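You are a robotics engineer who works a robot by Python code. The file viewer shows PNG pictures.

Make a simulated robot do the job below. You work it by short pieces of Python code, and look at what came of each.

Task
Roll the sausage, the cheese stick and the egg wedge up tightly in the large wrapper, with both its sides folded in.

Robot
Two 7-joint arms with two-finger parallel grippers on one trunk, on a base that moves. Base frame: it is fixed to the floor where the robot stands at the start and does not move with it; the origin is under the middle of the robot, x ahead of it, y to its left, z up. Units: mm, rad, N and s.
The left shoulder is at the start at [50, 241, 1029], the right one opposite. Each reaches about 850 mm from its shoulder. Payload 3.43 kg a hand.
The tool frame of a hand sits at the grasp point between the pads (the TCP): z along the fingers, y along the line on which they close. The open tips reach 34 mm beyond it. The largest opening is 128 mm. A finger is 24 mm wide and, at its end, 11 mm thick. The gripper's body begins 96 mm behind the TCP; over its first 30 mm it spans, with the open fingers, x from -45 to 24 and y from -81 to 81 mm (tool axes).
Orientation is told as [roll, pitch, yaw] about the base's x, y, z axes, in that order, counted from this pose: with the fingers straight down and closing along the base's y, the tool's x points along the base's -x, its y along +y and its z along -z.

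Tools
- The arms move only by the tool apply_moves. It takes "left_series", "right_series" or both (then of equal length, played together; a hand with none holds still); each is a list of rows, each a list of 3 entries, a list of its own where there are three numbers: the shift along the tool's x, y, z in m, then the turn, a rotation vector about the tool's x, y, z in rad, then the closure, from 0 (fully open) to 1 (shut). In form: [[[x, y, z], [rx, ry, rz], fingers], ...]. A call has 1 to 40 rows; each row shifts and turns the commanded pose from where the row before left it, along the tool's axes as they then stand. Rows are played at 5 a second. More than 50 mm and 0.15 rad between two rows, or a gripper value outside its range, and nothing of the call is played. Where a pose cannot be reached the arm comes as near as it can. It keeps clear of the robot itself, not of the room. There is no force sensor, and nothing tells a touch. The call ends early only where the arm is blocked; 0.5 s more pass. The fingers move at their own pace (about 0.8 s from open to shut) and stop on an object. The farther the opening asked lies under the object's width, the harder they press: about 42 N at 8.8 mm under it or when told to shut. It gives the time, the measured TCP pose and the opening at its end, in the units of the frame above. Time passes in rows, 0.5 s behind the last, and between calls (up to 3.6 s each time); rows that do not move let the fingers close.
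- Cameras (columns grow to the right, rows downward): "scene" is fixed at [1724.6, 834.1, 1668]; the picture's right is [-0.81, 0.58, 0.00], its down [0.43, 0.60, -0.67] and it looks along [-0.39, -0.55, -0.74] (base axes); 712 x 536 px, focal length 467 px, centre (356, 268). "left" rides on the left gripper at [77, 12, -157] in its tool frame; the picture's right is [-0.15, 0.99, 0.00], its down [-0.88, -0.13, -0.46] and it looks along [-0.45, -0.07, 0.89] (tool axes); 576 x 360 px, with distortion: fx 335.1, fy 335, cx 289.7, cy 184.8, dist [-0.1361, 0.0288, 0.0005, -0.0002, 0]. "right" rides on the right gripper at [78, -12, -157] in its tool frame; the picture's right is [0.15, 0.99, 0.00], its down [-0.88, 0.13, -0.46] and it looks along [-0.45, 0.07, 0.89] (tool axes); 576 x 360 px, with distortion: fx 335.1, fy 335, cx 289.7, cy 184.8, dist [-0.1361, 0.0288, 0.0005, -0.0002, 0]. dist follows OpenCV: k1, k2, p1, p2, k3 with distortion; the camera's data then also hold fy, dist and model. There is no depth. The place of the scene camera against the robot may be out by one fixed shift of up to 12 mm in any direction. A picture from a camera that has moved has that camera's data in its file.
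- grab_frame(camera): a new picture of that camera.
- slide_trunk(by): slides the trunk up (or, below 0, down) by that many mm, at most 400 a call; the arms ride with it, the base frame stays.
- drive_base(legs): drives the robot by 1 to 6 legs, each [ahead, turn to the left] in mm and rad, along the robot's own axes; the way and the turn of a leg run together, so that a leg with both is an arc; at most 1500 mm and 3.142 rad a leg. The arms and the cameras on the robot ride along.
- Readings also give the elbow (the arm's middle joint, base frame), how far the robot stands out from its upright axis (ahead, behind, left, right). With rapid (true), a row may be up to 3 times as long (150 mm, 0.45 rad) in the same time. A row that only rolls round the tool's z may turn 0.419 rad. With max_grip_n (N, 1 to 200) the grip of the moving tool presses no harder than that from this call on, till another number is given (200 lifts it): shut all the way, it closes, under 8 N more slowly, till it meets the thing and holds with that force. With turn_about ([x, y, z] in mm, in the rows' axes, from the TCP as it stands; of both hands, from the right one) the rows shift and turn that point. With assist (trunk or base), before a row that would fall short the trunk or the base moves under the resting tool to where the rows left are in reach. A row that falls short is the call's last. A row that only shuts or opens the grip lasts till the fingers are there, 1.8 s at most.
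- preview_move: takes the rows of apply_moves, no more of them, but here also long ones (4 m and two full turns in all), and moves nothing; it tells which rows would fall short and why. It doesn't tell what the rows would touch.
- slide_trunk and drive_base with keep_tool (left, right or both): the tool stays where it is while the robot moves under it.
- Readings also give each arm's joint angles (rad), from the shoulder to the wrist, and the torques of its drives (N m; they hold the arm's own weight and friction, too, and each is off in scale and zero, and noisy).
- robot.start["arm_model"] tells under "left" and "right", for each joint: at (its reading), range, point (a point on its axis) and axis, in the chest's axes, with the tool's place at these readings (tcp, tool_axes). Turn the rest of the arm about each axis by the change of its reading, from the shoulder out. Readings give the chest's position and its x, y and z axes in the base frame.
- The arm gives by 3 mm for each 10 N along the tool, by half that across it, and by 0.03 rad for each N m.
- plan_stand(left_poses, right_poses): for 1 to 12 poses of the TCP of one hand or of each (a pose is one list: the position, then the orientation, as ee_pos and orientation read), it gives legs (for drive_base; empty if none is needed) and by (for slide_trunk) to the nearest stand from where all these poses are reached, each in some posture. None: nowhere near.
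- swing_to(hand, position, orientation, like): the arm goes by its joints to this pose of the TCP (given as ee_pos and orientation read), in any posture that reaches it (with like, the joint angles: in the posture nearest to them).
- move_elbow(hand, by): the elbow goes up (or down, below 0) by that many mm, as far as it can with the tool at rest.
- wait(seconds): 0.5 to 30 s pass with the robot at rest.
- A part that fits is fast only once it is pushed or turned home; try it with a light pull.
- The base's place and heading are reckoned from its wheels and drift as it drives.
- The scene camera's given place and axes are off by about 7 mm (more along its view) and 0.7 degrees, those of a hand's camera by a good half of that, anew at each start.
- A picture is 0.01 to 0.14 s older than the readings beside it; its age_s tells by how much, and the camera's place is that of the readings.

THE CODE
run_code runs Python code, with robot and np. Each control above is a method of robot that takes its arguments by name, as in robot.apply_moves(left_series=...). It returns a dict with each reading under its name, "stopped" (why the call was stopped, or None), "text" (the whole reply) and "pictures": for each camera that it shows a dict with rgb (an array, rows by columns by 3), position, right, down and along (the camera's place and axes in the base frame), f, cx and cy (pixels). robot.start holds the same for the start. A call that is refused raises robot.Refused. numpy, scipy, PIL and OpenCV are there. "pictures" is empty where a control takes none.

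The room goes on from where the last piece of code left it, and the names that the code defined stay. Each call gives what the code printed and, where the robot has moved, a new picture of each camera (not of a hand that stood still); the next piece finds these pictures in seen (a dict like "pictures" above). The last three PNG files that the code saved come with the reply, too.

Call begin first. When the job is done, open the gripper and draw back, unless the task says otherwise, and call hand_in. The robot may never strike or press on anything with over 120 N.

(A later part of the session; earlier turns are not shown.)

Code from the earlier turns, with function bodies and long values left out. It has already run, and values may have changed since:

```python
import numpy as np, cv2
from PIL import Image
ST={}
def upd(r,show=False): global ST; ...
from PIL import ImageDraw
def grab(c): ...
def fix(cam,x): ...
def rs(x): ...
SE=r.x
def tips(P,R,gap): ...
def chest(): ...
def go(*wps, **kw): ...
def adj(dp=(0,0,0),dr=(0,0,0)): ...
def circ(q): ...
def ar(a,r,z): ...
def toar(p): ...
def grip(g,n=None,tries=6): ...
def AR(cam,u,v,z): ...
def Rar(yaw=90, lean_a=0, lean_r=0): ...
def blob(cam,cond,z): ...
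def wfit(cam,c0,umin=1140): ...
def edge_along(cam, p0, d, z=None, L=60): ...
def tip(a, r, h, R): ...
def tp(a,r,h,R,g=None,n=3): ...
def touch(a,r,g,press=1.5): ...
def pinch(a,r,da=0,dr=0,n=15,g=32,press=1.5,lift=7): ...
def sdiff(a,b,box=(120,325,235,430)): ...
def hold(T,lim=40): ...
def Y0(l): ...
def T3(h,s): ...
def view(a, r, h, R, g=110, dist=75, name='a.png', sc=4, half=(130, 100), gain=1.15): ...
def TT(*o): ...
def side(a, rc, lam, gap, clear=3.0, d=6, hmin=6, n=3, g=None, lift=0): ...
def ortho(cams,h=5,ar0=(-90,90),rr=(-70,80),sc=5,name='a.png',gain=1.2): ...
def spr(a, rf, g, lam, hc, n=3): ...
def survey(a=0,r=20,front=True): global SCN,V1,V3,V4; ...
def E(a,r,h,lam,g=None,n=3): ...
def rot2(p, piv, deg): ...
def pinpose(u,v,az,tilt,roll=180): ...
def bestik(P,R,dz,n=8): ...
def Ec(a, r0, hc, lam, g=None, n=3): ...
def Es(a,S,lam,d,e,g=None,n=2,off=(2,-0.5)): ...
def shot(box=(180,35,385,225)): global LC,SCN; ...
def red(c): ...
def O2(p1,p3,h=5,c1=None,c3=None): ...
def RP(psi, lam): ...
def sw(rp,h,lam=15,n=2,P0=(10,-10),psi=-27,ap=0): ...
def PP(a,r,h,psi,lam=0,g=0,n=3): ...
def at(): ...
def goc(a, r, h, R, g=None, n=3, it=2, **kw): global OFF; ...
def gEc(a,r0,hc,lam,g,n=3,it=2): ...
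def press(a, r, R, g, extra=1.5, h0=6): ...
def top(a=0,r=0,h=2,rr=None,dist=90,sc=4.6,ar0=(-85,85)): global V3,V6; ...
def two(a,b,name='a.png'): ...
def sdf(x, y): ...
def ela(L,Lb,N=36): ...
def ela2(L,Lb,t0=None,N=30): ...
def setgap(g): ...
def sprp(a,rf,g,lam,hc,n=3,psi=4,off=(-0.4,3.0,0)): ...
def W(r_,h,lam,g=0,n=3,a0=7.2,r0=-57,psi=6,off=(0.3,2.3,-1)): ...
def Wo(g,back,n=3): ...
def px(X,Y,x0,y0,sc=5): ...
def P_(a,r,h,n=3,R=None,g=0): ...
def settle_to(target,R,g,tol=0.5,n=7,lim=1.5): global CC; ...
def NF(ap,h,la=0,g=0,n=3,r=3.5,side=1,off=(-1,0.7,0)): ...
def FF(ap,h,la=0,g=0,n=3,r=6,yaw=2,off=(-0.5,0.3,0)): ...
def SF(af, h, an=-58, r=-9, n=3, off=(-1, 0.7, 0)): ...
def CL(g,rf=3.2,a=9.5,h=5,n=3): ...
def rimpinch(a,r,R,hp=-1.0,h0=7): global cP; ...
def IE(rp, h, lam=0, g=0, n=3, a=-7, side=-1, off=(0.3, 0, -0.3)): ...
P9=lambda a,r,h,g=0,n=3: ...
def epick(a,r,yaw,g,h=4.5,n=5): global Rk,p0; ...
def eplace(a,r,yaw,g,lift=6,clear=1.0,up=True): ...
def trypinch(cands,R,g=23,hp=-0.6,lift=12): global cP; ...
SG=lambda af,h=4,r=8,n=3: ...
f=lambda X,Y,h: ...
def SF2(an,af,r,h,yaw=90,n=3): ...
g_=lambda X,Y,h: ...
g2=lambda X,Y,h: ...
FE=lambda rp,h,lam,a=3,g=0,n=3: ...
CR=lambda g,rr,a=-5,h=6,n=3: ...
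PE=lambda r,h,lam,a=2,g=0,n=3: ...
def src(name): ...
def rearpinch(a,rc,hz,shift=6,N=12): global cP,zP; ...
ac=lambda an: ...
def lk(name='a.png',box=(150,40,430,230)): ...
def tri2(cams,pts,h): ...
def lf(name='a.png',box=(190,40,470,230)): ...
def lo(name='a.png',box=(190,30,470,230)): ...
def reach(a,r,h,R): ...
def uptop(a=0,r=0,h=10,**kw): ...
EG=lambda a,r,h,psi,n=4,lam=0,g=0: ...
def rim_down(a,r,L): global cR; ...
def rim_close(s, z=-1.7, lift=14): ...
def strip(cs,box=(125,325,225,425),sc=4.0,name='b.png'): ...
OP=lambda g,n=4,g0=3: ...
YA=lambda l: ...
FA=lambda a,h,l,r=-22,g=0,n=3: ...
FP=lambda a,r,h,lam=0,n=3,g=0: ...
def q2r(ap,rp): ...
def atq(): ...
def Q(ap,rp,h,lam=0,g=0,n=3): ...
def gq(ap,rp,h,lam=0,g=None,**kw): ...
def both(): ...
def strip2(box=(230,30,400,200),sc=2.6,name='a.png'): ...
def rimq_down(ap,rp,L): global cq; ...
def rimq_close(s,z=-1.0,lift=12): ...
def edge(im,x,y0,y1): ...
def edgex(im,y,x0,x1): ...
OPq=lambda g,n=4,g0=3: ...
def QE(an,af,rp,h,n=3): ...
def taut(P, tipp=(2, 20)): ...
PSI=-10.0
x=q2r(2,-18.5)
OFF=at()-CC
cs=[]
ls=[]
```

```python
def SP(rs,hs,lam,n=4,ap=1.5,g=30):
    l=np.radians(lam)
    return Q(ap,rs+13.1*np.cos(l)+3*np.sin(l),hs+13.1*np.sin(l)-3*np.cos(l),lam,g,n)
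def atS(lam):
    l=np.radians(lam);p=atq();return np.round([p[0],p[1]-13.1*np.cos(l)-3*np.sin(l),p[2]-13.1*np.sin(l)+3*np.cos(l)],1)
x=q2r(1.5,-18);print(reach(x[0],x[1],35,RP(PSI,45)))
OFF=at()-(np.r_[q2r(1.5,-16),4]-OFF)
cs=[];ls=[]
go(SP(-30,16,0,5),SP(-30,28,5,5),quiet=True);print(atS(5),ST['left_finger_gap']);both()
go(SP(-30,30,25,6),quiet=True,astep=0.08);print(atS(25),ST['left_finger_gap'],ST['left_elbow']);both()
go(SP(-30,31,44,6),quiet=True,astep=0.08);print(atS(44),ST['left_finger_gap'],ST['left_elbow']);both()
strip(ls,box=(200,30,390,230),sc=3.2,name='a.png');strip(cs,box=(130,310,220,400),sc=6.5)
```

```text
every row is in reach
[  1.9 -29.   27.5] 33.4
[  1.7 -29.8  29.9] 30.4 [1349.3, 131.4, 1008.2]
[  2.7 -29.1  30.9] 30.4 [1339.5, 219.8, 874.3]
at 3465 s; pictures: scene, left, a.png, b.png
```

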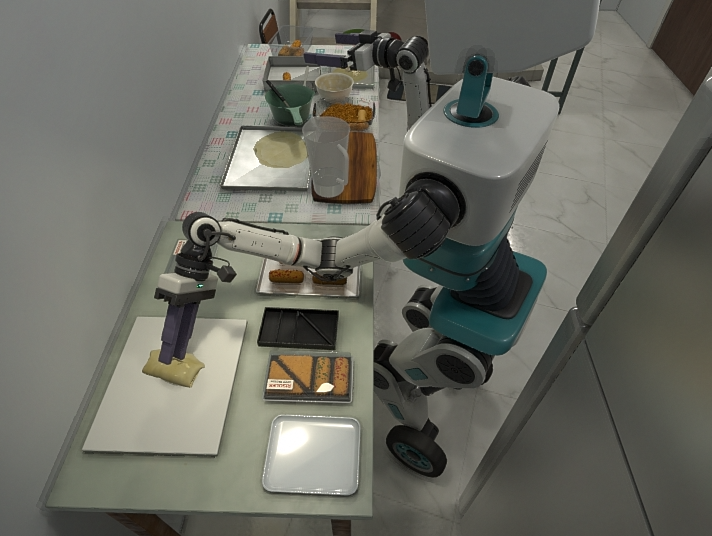

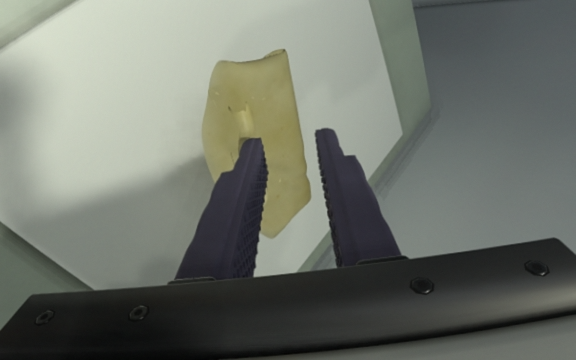

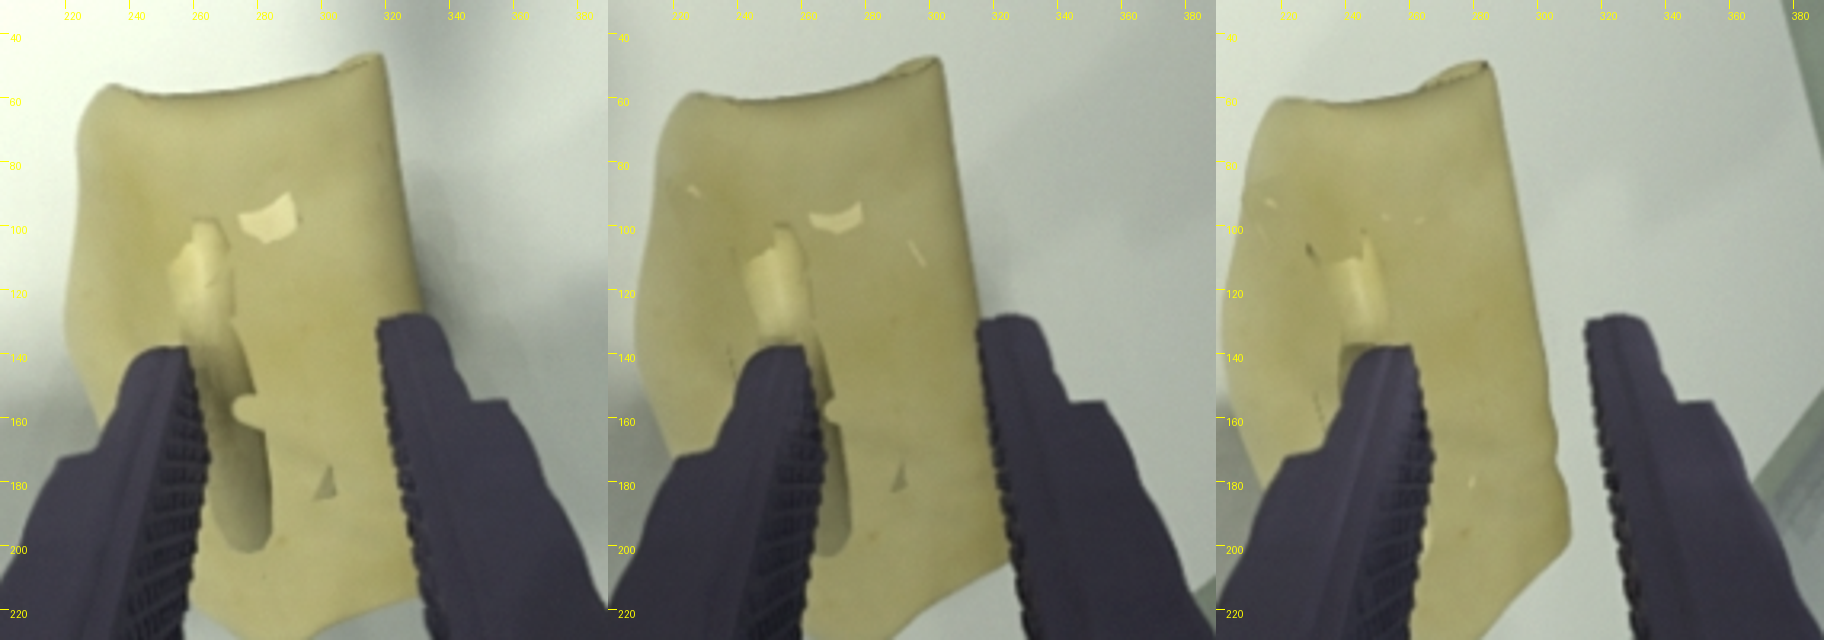

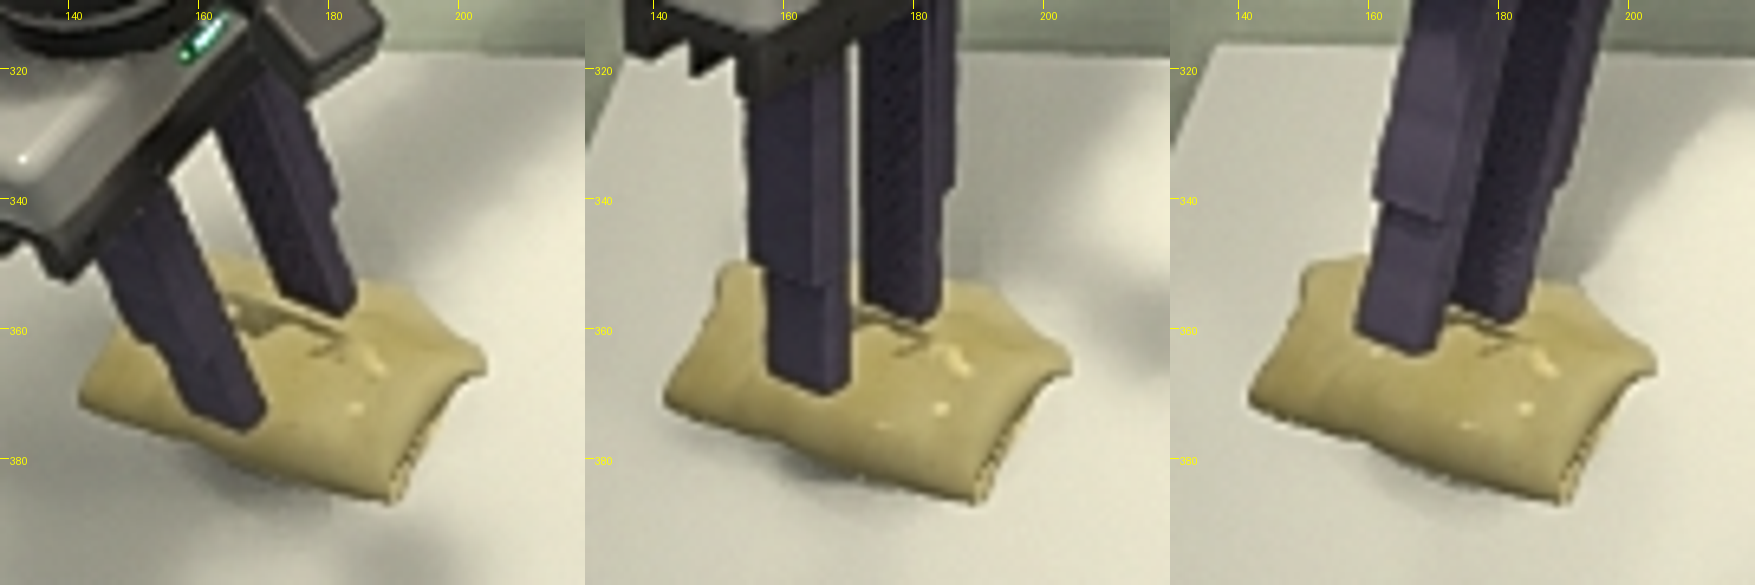

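```python
r=upd(robot.move_elbow(hand='left',by=250));print(r['text'][:200]);print(ST['left_elbow'],at())
print(src('mv'))
```

```text
t: 3465.4
left_ee_pos: [1718.0, 204.3, 854.8]
left_orientation: [0.763, 0.005, -1.04]
left_finger_gap: 30.4
left_joint angles: [0.749, -0.265, 0.815, 1.789, -1.286, -1.471, -0.925]
left_joint torques:
[1317.9, 195.2, 896.5] [  4.1 -22.2  37. ]
('code11', "def mv(left=None,right=None,step=20,astep=0.1,usecmd=False,preview=False,quiet=False,**kw):\n    ser={};end={}\n    for h,w in(('left',left),('right',right)):\n        if w is None: continue\n        P,R=CMD[h] if (usecmd and h in CMD) else tcp(h)\n        ser[h],end[h]=rows_from(P,R,w,GR[h],step,astep)\n    n=max(len(v) for v in ser.values())\n    for h in ser: ser[h]+=[[[0,0,0],[0,0,0],end[h][2]]]*(n-len(ser[h]))\n    if preview:\n        r=robot.preview_move(**{h+'_series':v[:40] for h,v in ser.items()});print(n,r['text']);return r\n    for i in range(0,n,40):\n        r=upd(robot.apply_moves(**{h+'_series':v[i:i+40] for h,v in ser.items()},**kw))\n        bad=[l for l in r['text'].split('\\n') if 'reach' in l or 'block' in l or 'short' in l]\n        if bad or r['stopped']:\n            print('!!',bad,r['stopped'])\n            for h in ser: CMD[h]=tcp(h)\n            break\n    else:\n        for h in ser: CMD[h]=end[h][:2]\n    for h in ser:\n        GR[h]=end[h][2]\n        P,R=tcp(h)\n        if not quiet: print(h,'T',B2T(P),'err',B2T(P-end[h][0]),'aerr',B2T(Rot.from_matrix(R@end[h][1].T).as_rotvec()*57.3),'gap',ST[h+'_finger_gap'],'q',np.array(ST[h+'_joint angles']),'cz',ST['chest position'][2])\n    return r\n")
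at 3465 s; pictures: scene
```

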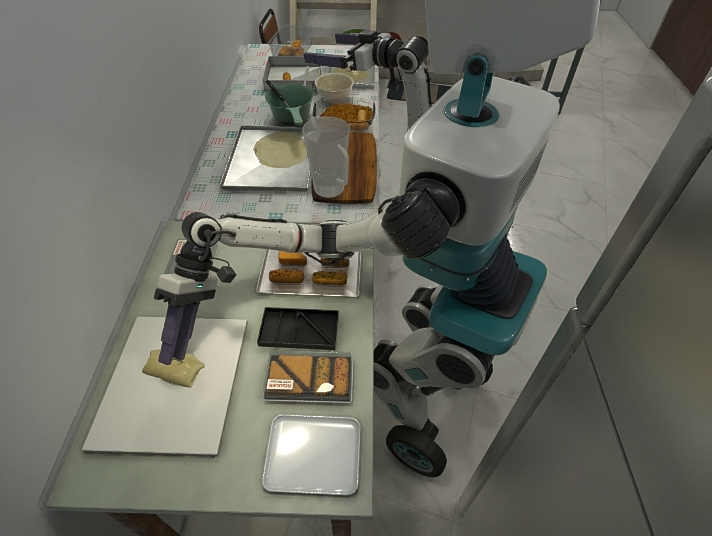

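```python
go(Q(1.5,-18,75,25,30,5),quiet=True,astep=0.1);print(ST['left_elbow'])
go(Q(1.5,-18,90,0,60,5),quiet=True,astep=0.1,max_grip_n=200);print(ST['left_elbow'])
r=upd(robot.move_elbow(hand='left',by=200));print(ST['left_elbow'],at())
uptop(5,-20,h=12,rr=(-85,35),sc=5.2)
S1=fix(grab('scene'),SE)
strip([cs[0],S1],box=(245,225,375,345),sc=6,name='b.png')
```

```text
[1390.4, 162.2, 956.5]
[1453.8, 150.5, 1084.9]
[1469.6, 220.2, 1285.4] [  5.5 -20.3  89.7]
at 3476 s; pictures: scene, left, a.png, b.png
```

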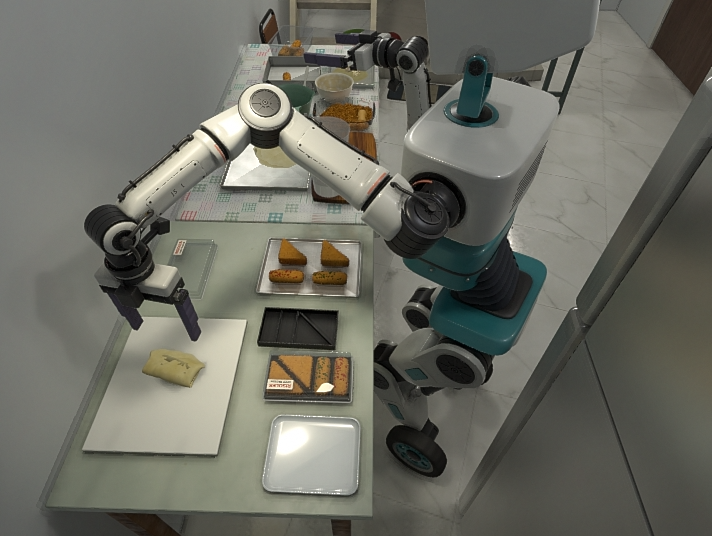

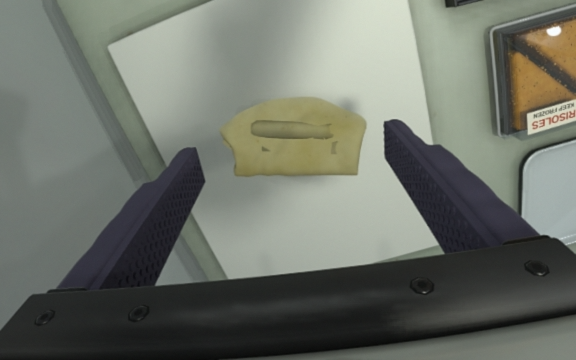

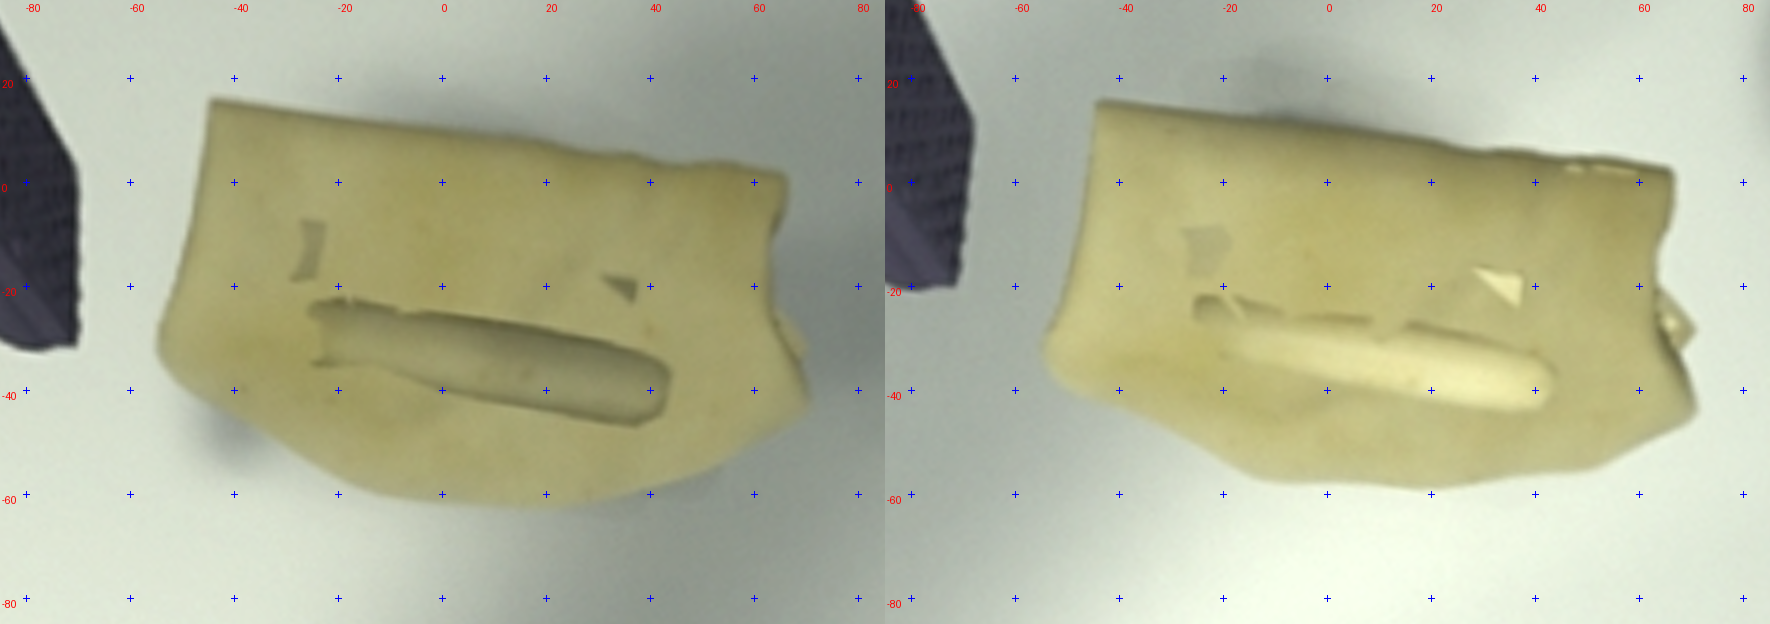

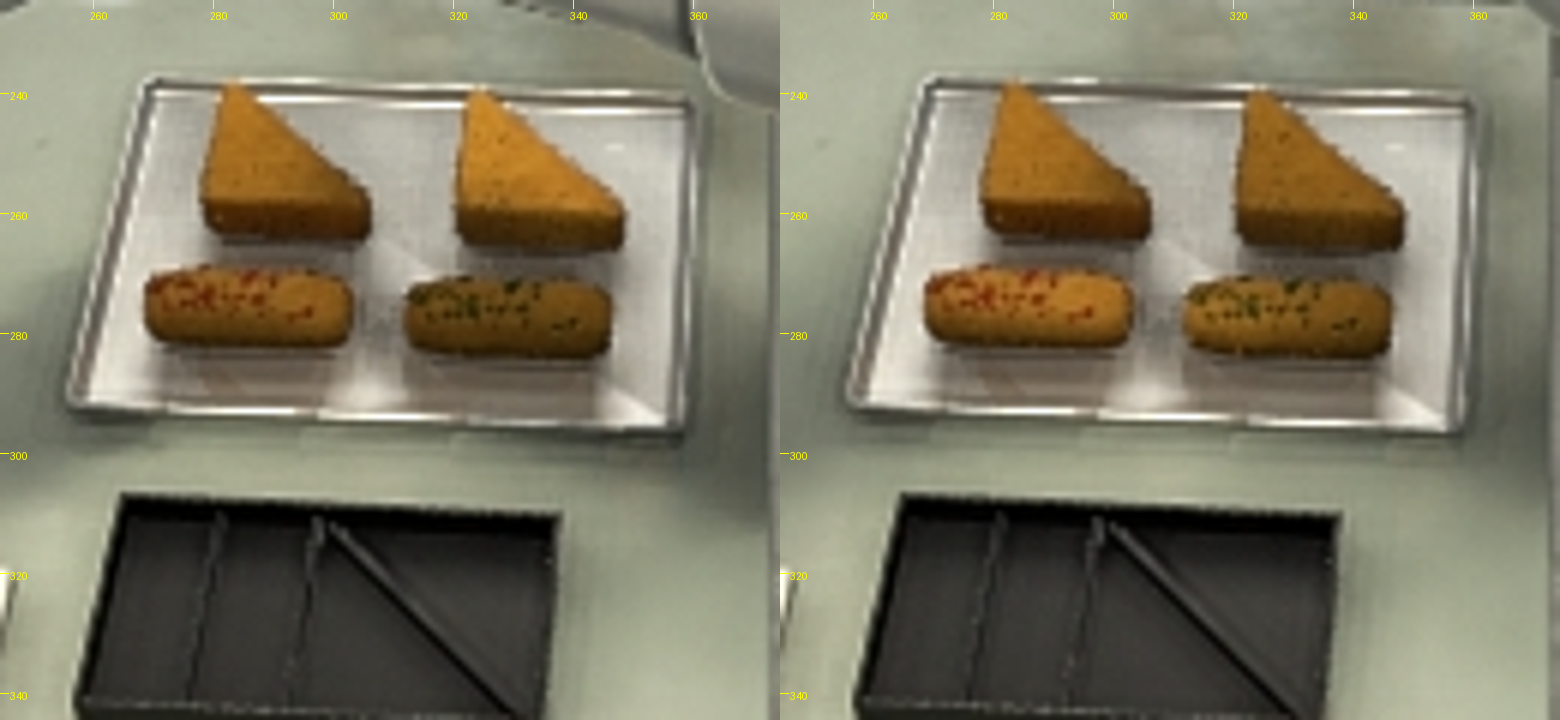

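```python
O=np.array([8.0,-4.0]);PSI=-9.0
go(tp(6,-19,90,RP(PSI,0),62,6),quiet=True,astep=0.12,max_grip_n=200);setgap(61)
print(ST['left_elbow'])
gq(2,-14.5,30,0,61,n=4,it=2)
gq(2,-14.5,10,0,61,n=4,it=1)
x=q2r(2,-14.5);settle_to([x[0],x[1],2.0],RP(PSI,0),61,lim=1.5);print(atq())
cs=[];ls=[];both()
c=CC.copy();Rs=RP(PSI,0)
go(tp(*c,Rs,56,3),tp(*c,Rs,51,3),tp(*c,Rs,51,2),quiet=True,max_grip_n=3);print(atq(),ST['left_finger_gap']);both()
grip(36,3,tries=8);print(atq());both()
strip(ls,box=(200,30,390,230),sc=3.2,name='a.png');strip(cs,box=(130,315,220,405),sc=6.5)
```

```text
gap set 61.0
[1468.7, 213.4, 1276.2]
at [  8.9 -17.1  29.6] off [1.5 2.8 1.9] gap 61.0
 q [  2.9 -12.8  29.6]
at [  8.2 -18.7  10.3] off [2.  2.7 2.2] gap 61.0
 q [  2.5 -14.5  10.3]
settled [  7.7 -18.6   1.7]
[  2.  -14.5   1.7]
[  1.9 -14.4   1.7] 50.9
gap 44.7
[  2.  -14.5   1.8]
at 3492 s; pictures: scene, left, a.png, b.png
```

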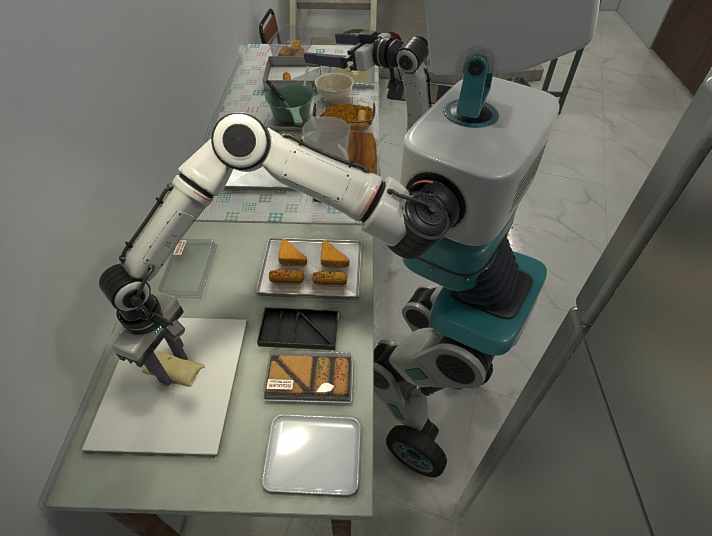

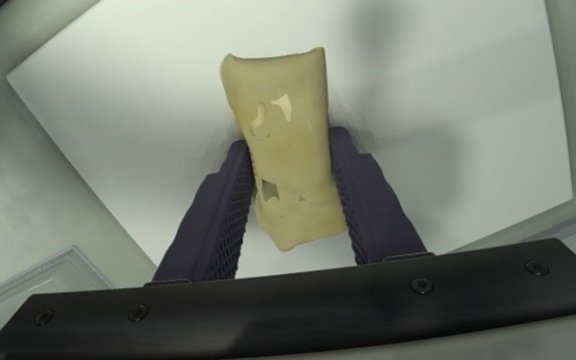

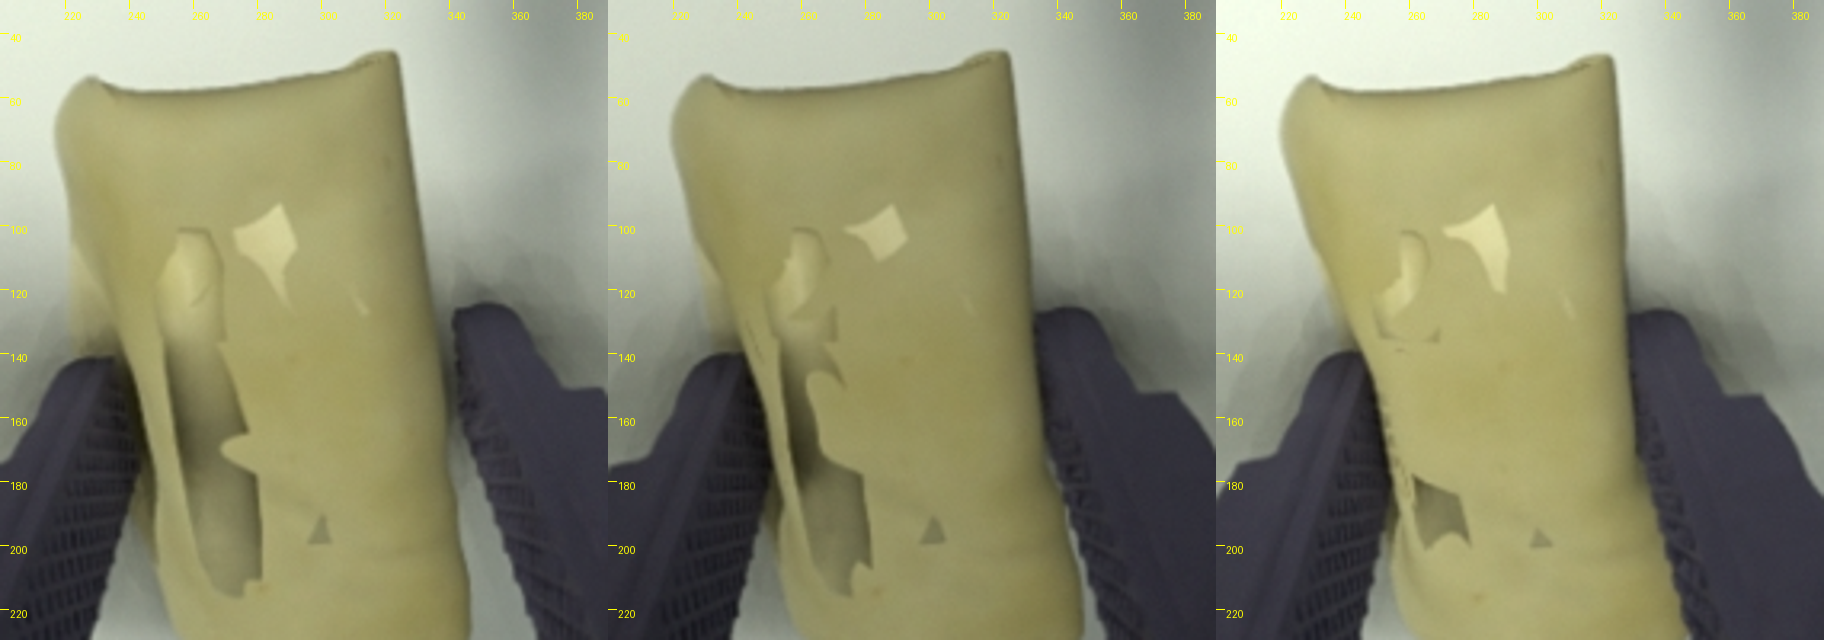

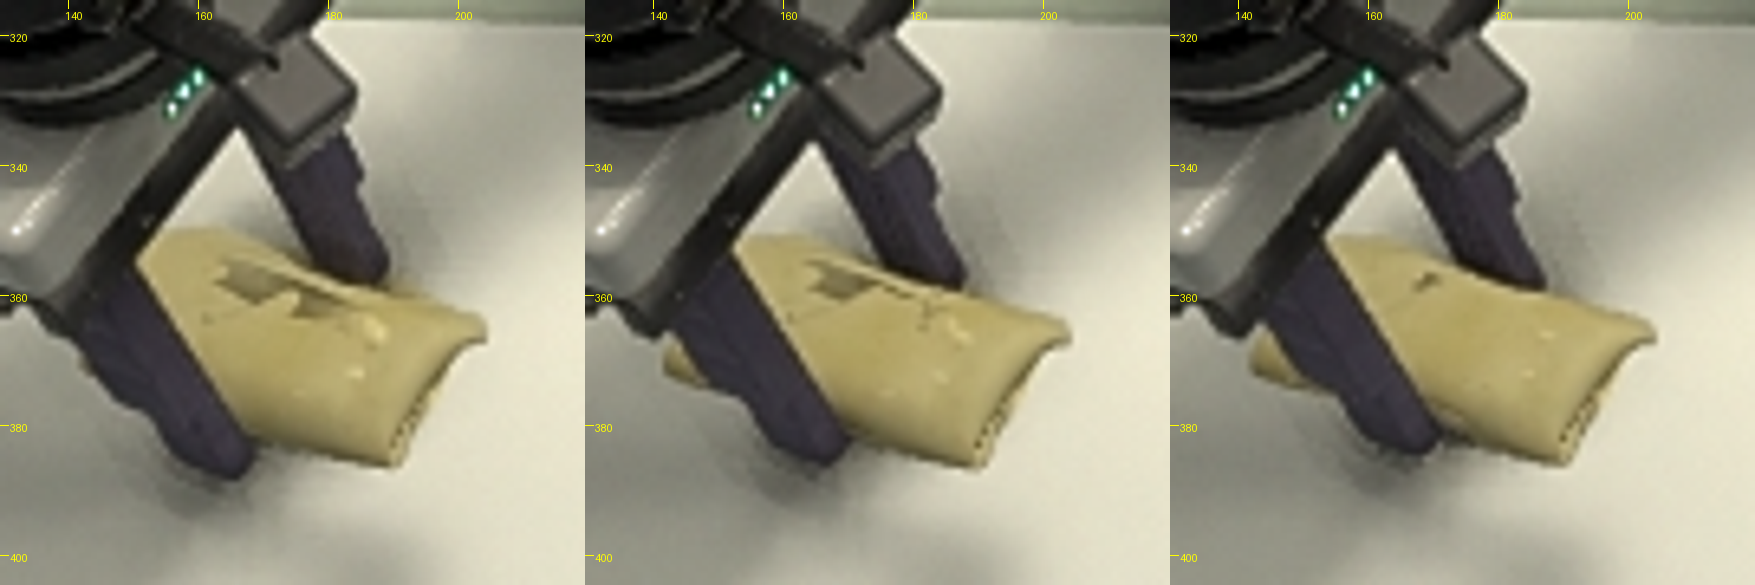

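```python
OFF=at()-c
cs=[];ls=[]
for h_ in (7,13):
    go(Q(2,-14.5,h_,0,36,5),quiet=True);print(atq(),ST['left_finger_gap']);both()
    if ST['left_finger_gap']<42: break
strip(ls,box=(200,30,390,230),sc=4.2,name='a.png');strip(cs,box=(130,315,220,405),sc=7.5)
```

```text
[  3.3 -14.5   8.6] 44.7
[  2.7 -13.8  12.8] 44.7
at 3494 s; pictures: scene, left, a.png, b.png
```

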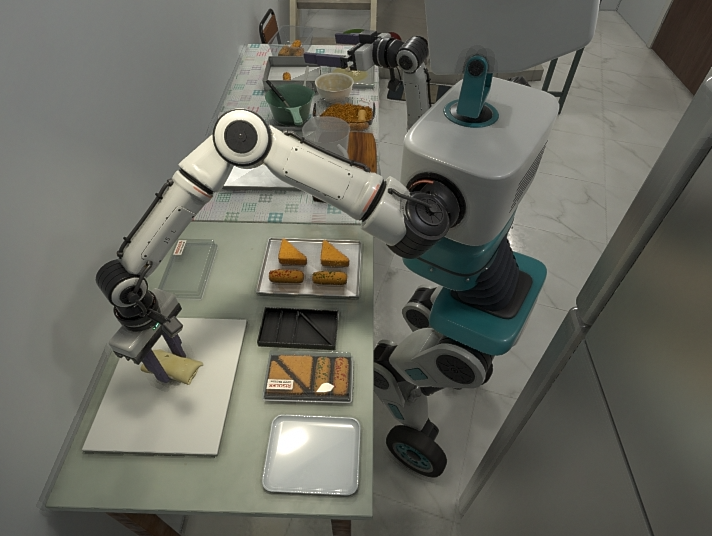

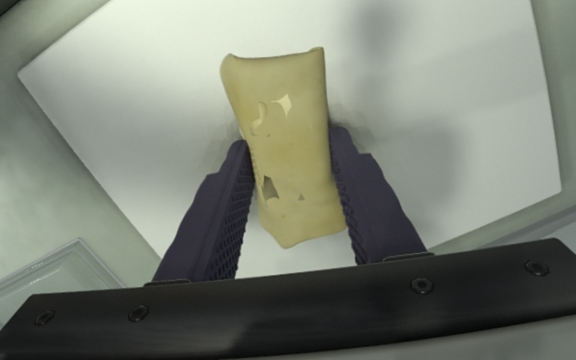

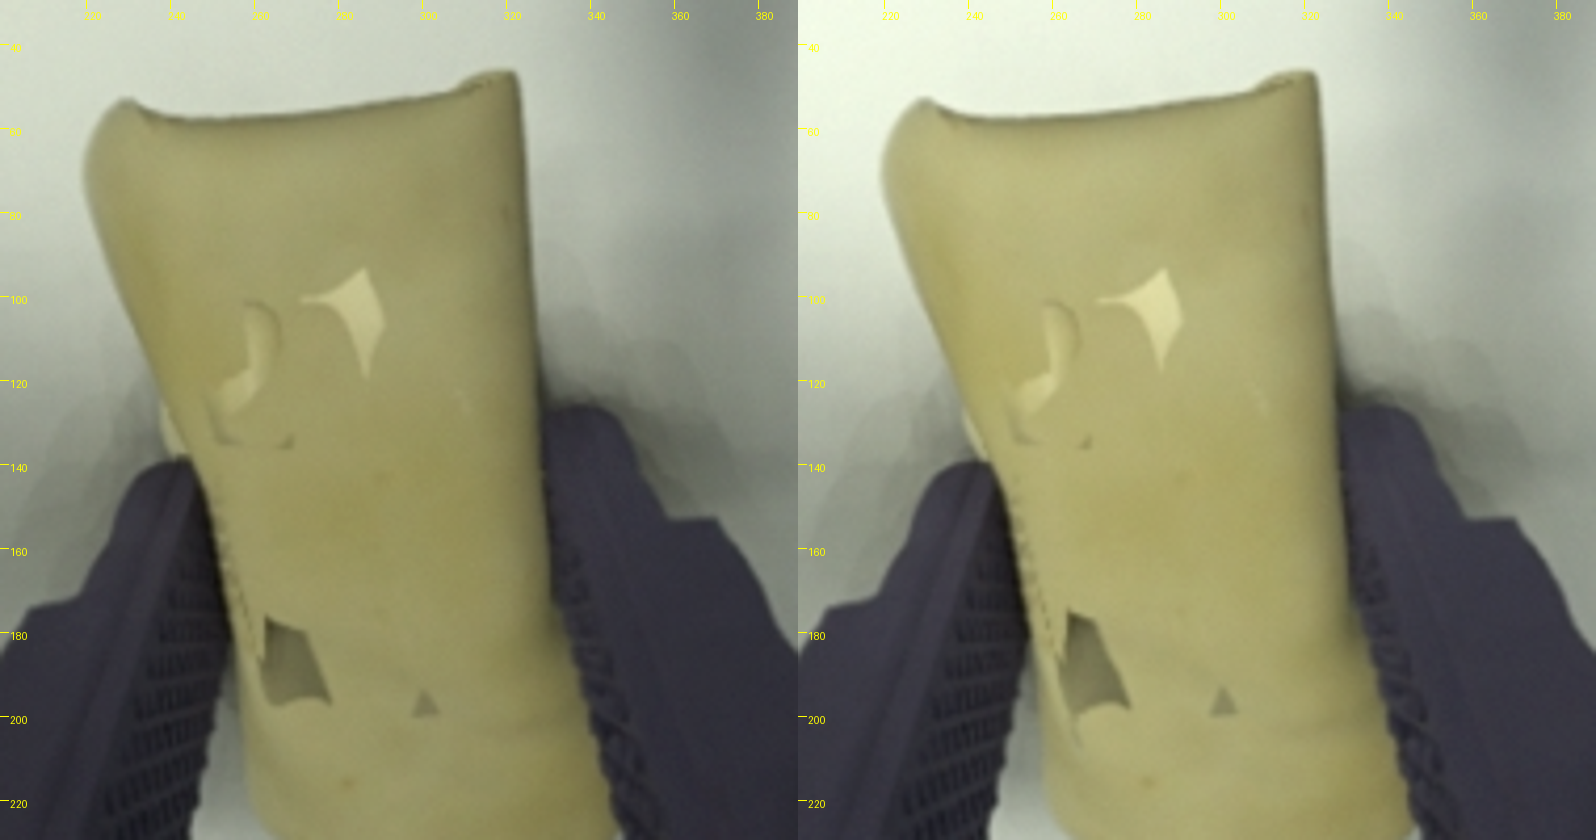

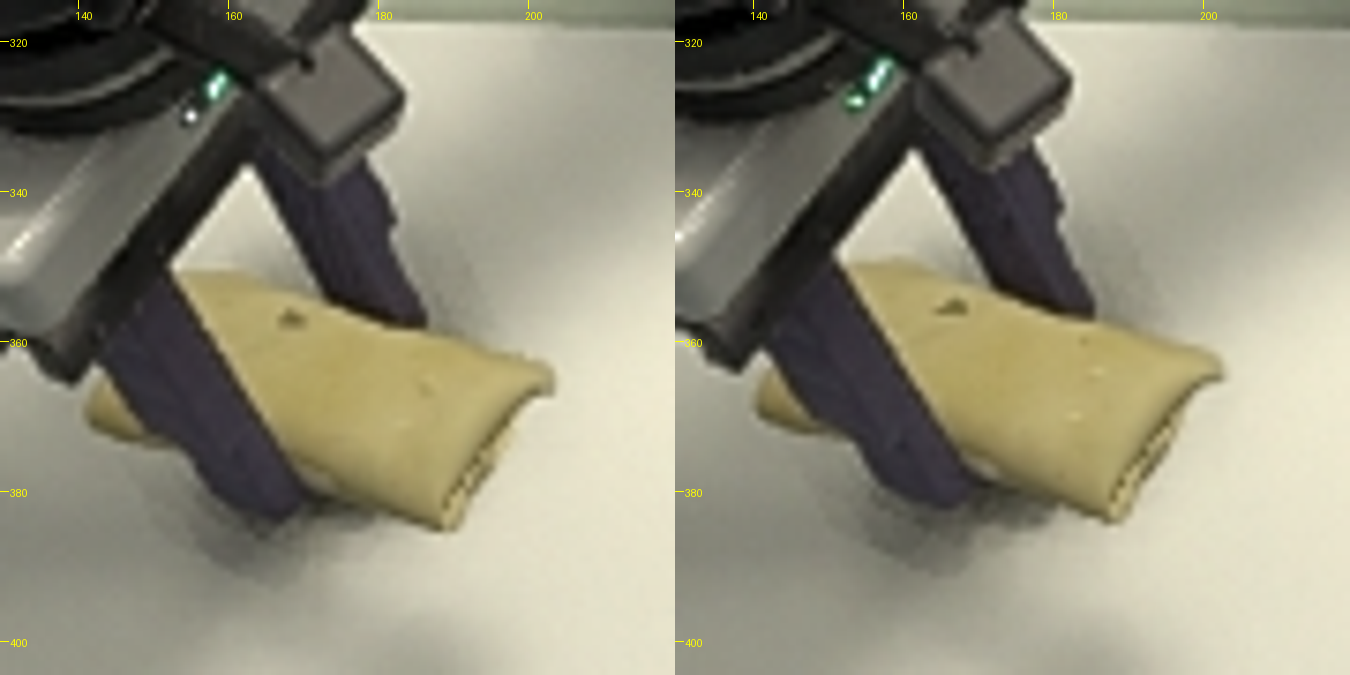

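```python
go(Q(2,-34.5,9,0,36,8),quiet=True);print(atq(),ST['left_finger_gap'])
OFF=at()-(np.r_[q2r(2,-34.5),9]-OFF)
x=q2r(2,-34.5);settle_to([x[0],x[1],2.2],Rs,36,lim=1.5);print(atq())
c=CC.copy()
go(tp(*c,Rs,50,3),tp(*c,Rs,58,3),tp(c[0],c[1]-4,c[2]+2,Rs,70,3),quiet=True,max_grip_n=20)
go(tp(c[0],c[1]-4,20,Rs,72,4),tp(c[0],c[1]-4,60,Rs,72,4),quiet=True)
uptop(3,-40,h=12,rr=(-105,15),sc=5.2)
```

```text
[  1.  -34.7   8.5] 44.6
settled [  4.9 -38.8   2.4]
[  2.4 -34.9   2.4]
at 3510 s; pictures: scene, left, a.png
```

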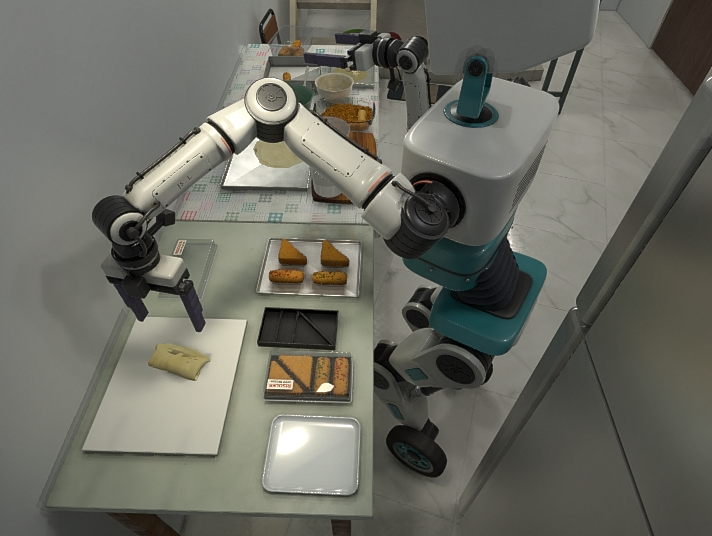

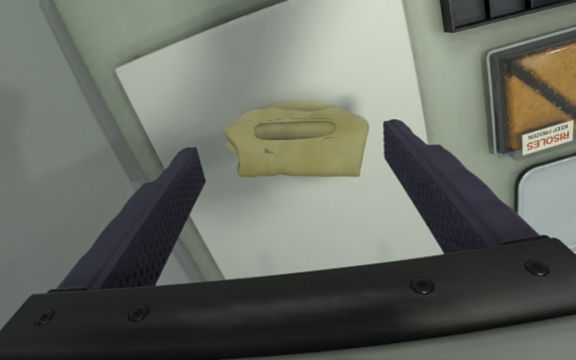

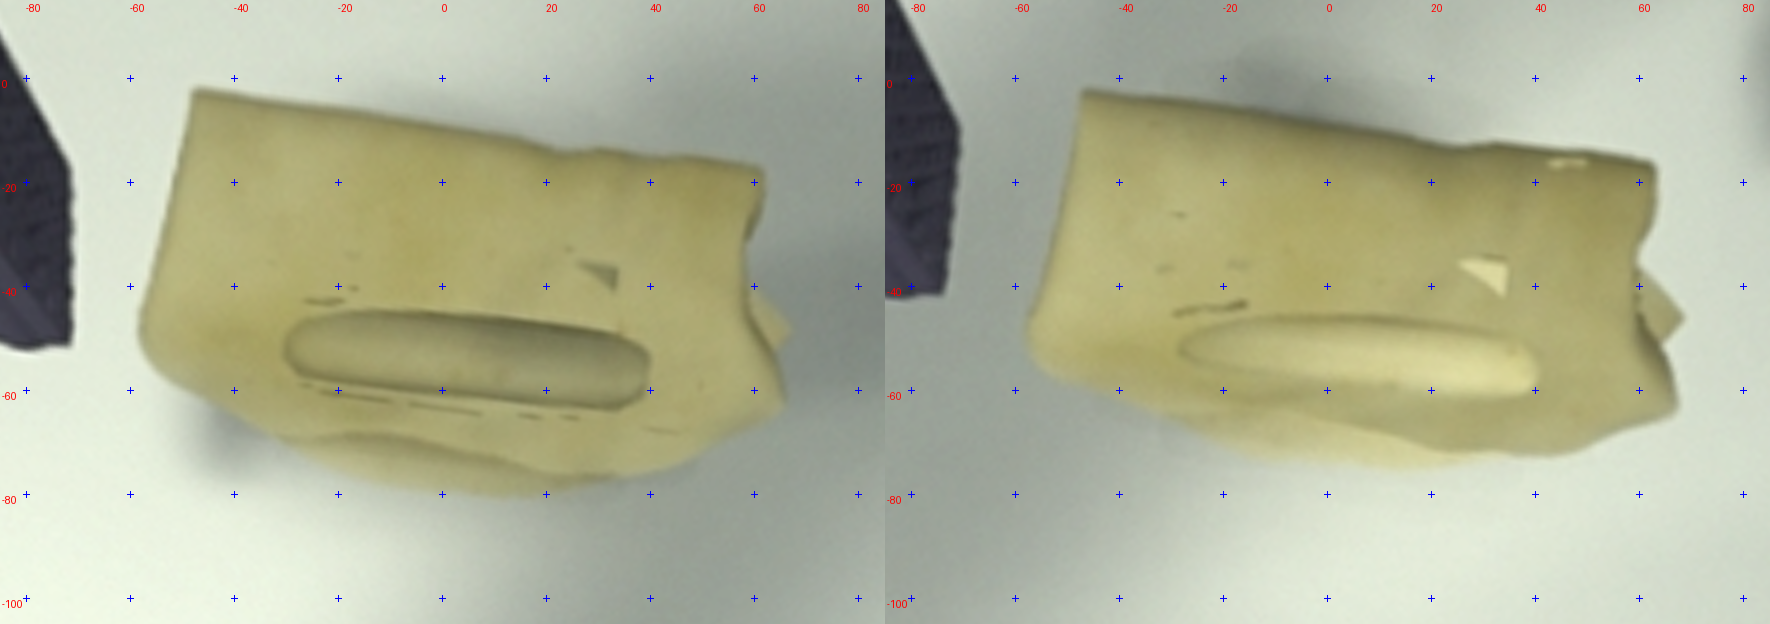

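```python
go(tp(-30,-45,95,Rar(40,0,0),110,5),quiet=True,astep=0.14)
c2=view(-45,-45,10,Rar(-5,25,0),dist=45,name='a.png',sc=5.5,half=(110,80))
print(ST['left_elbow'],np.round(ST['left_joint angles'],2))
c3=view(-40,-55,10,Rar(35,15,20),dist=50,name='b.png',sc=5.5,half=(110,80))
print(ST['left_elbow'],np.round(ST['left_joint angles'],2))
```

```text
[1465.1, 312.3, 1353.9] [ 2.61  0.32  2.19  2.25 -1.45 -0.49 -2.24]
[1329.9, 178.4, 1303.5] [ 2.3  -0.24  2.35  2.23 -1.66 -0.36 -0.86]
at 3516 s; pictures: scene, left, a.png, b.png
```

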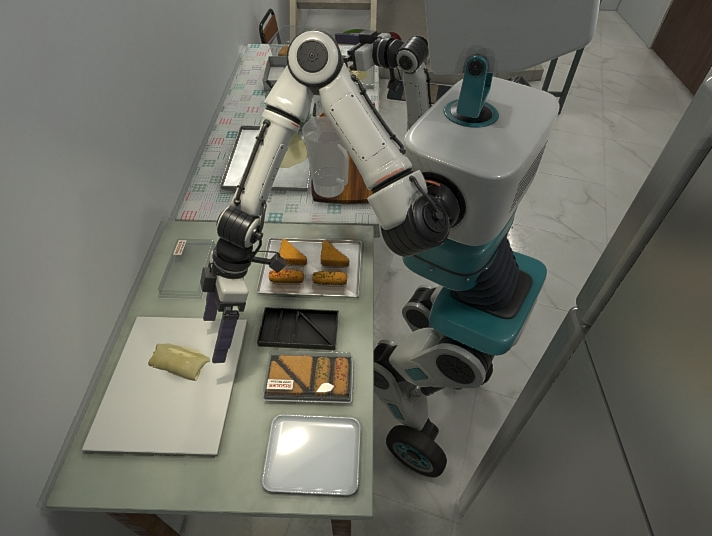

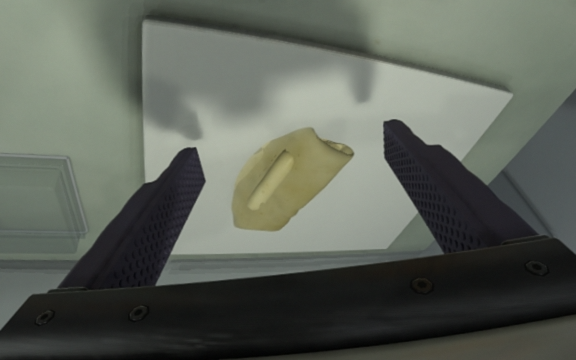

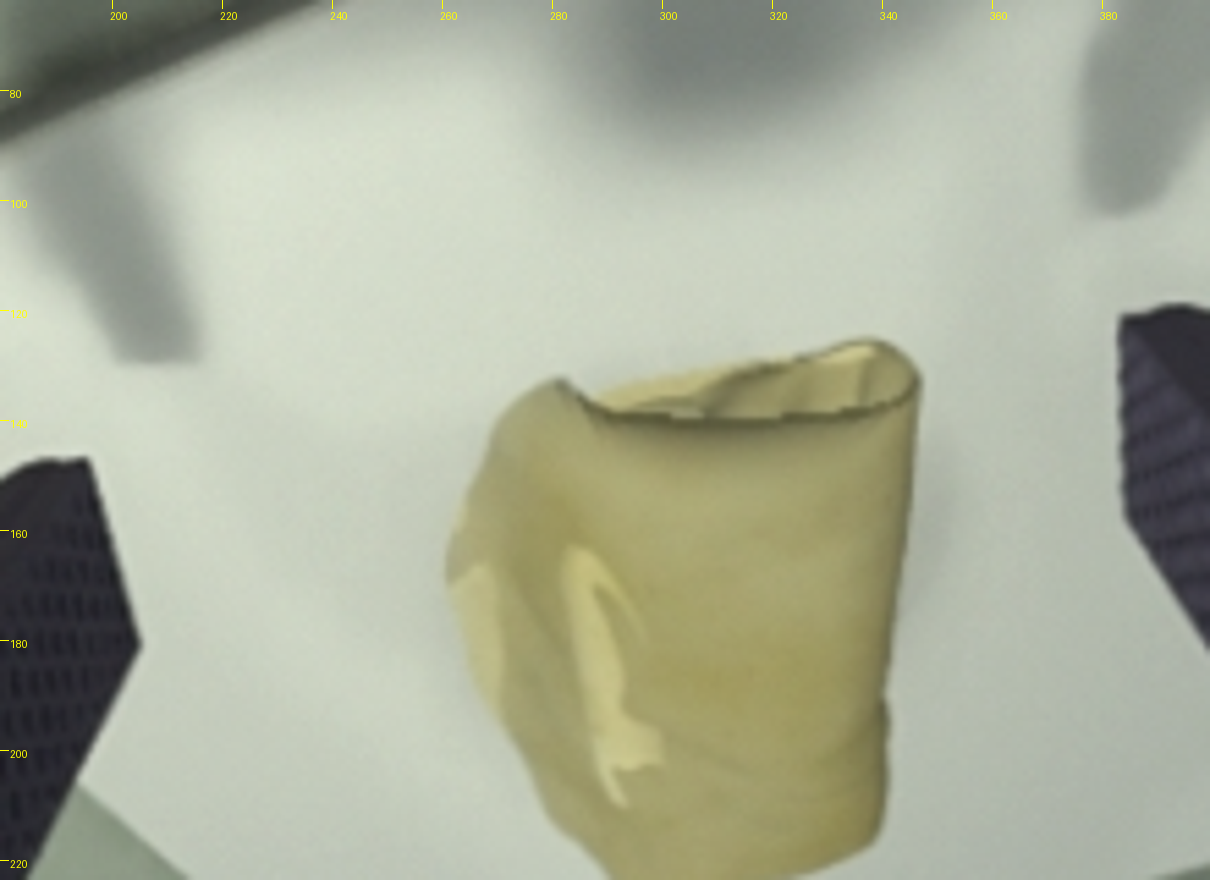

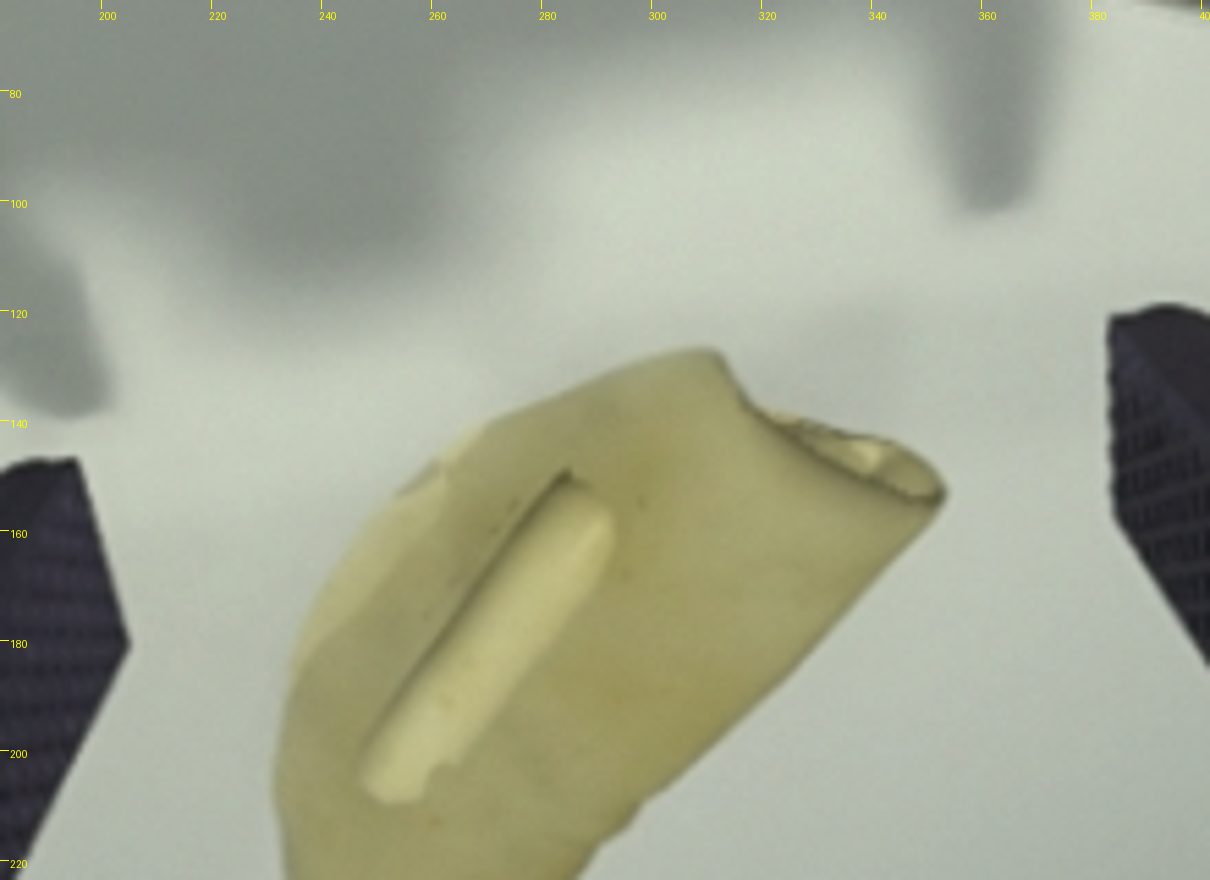

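```python
go(tp(0,-90,100,Rar(70,0,0),100,5),quiet=True,astep=0.14)
V6=view(0,-110,0,Rar(80,0,-20),dist=110,name=None);V3=view(0,-120,0,Rar(80,0,0),dist=110,name=None)
print(ST['left_elbow'])
def ortho2(cams,h,ar0,rr,sc,name='a.png'):
    ortho(cams,h=h,ar0=ar0,rr=rr,sc=sc,name=name)
    I=Image.open(name);d=ImageDraw.Draw(I);W=I.width//len(cams)
    for k in range(len(cams)):
        for r in range(-200,-140,20):
            d.text((k*W+2,(rr[1]-r)*sc),str(r),fill='red')
            for a in range(-80,81,20):
                x=k*W+(a-ar0[0])*sc;y=(rr[1]-r)*sc;d.line([(x-3,y),(x+3,y)],fill='blue');d.line([(x,y-3),(x,y+3)],fill='blue')
    I.save(name)
ortho2([V3,V6],0,(-110,90),(-200,10),4)
```

```text
[1344.9, 154.9, 1264.5]
at 3520 s; pictures: scene, left, a.png
```

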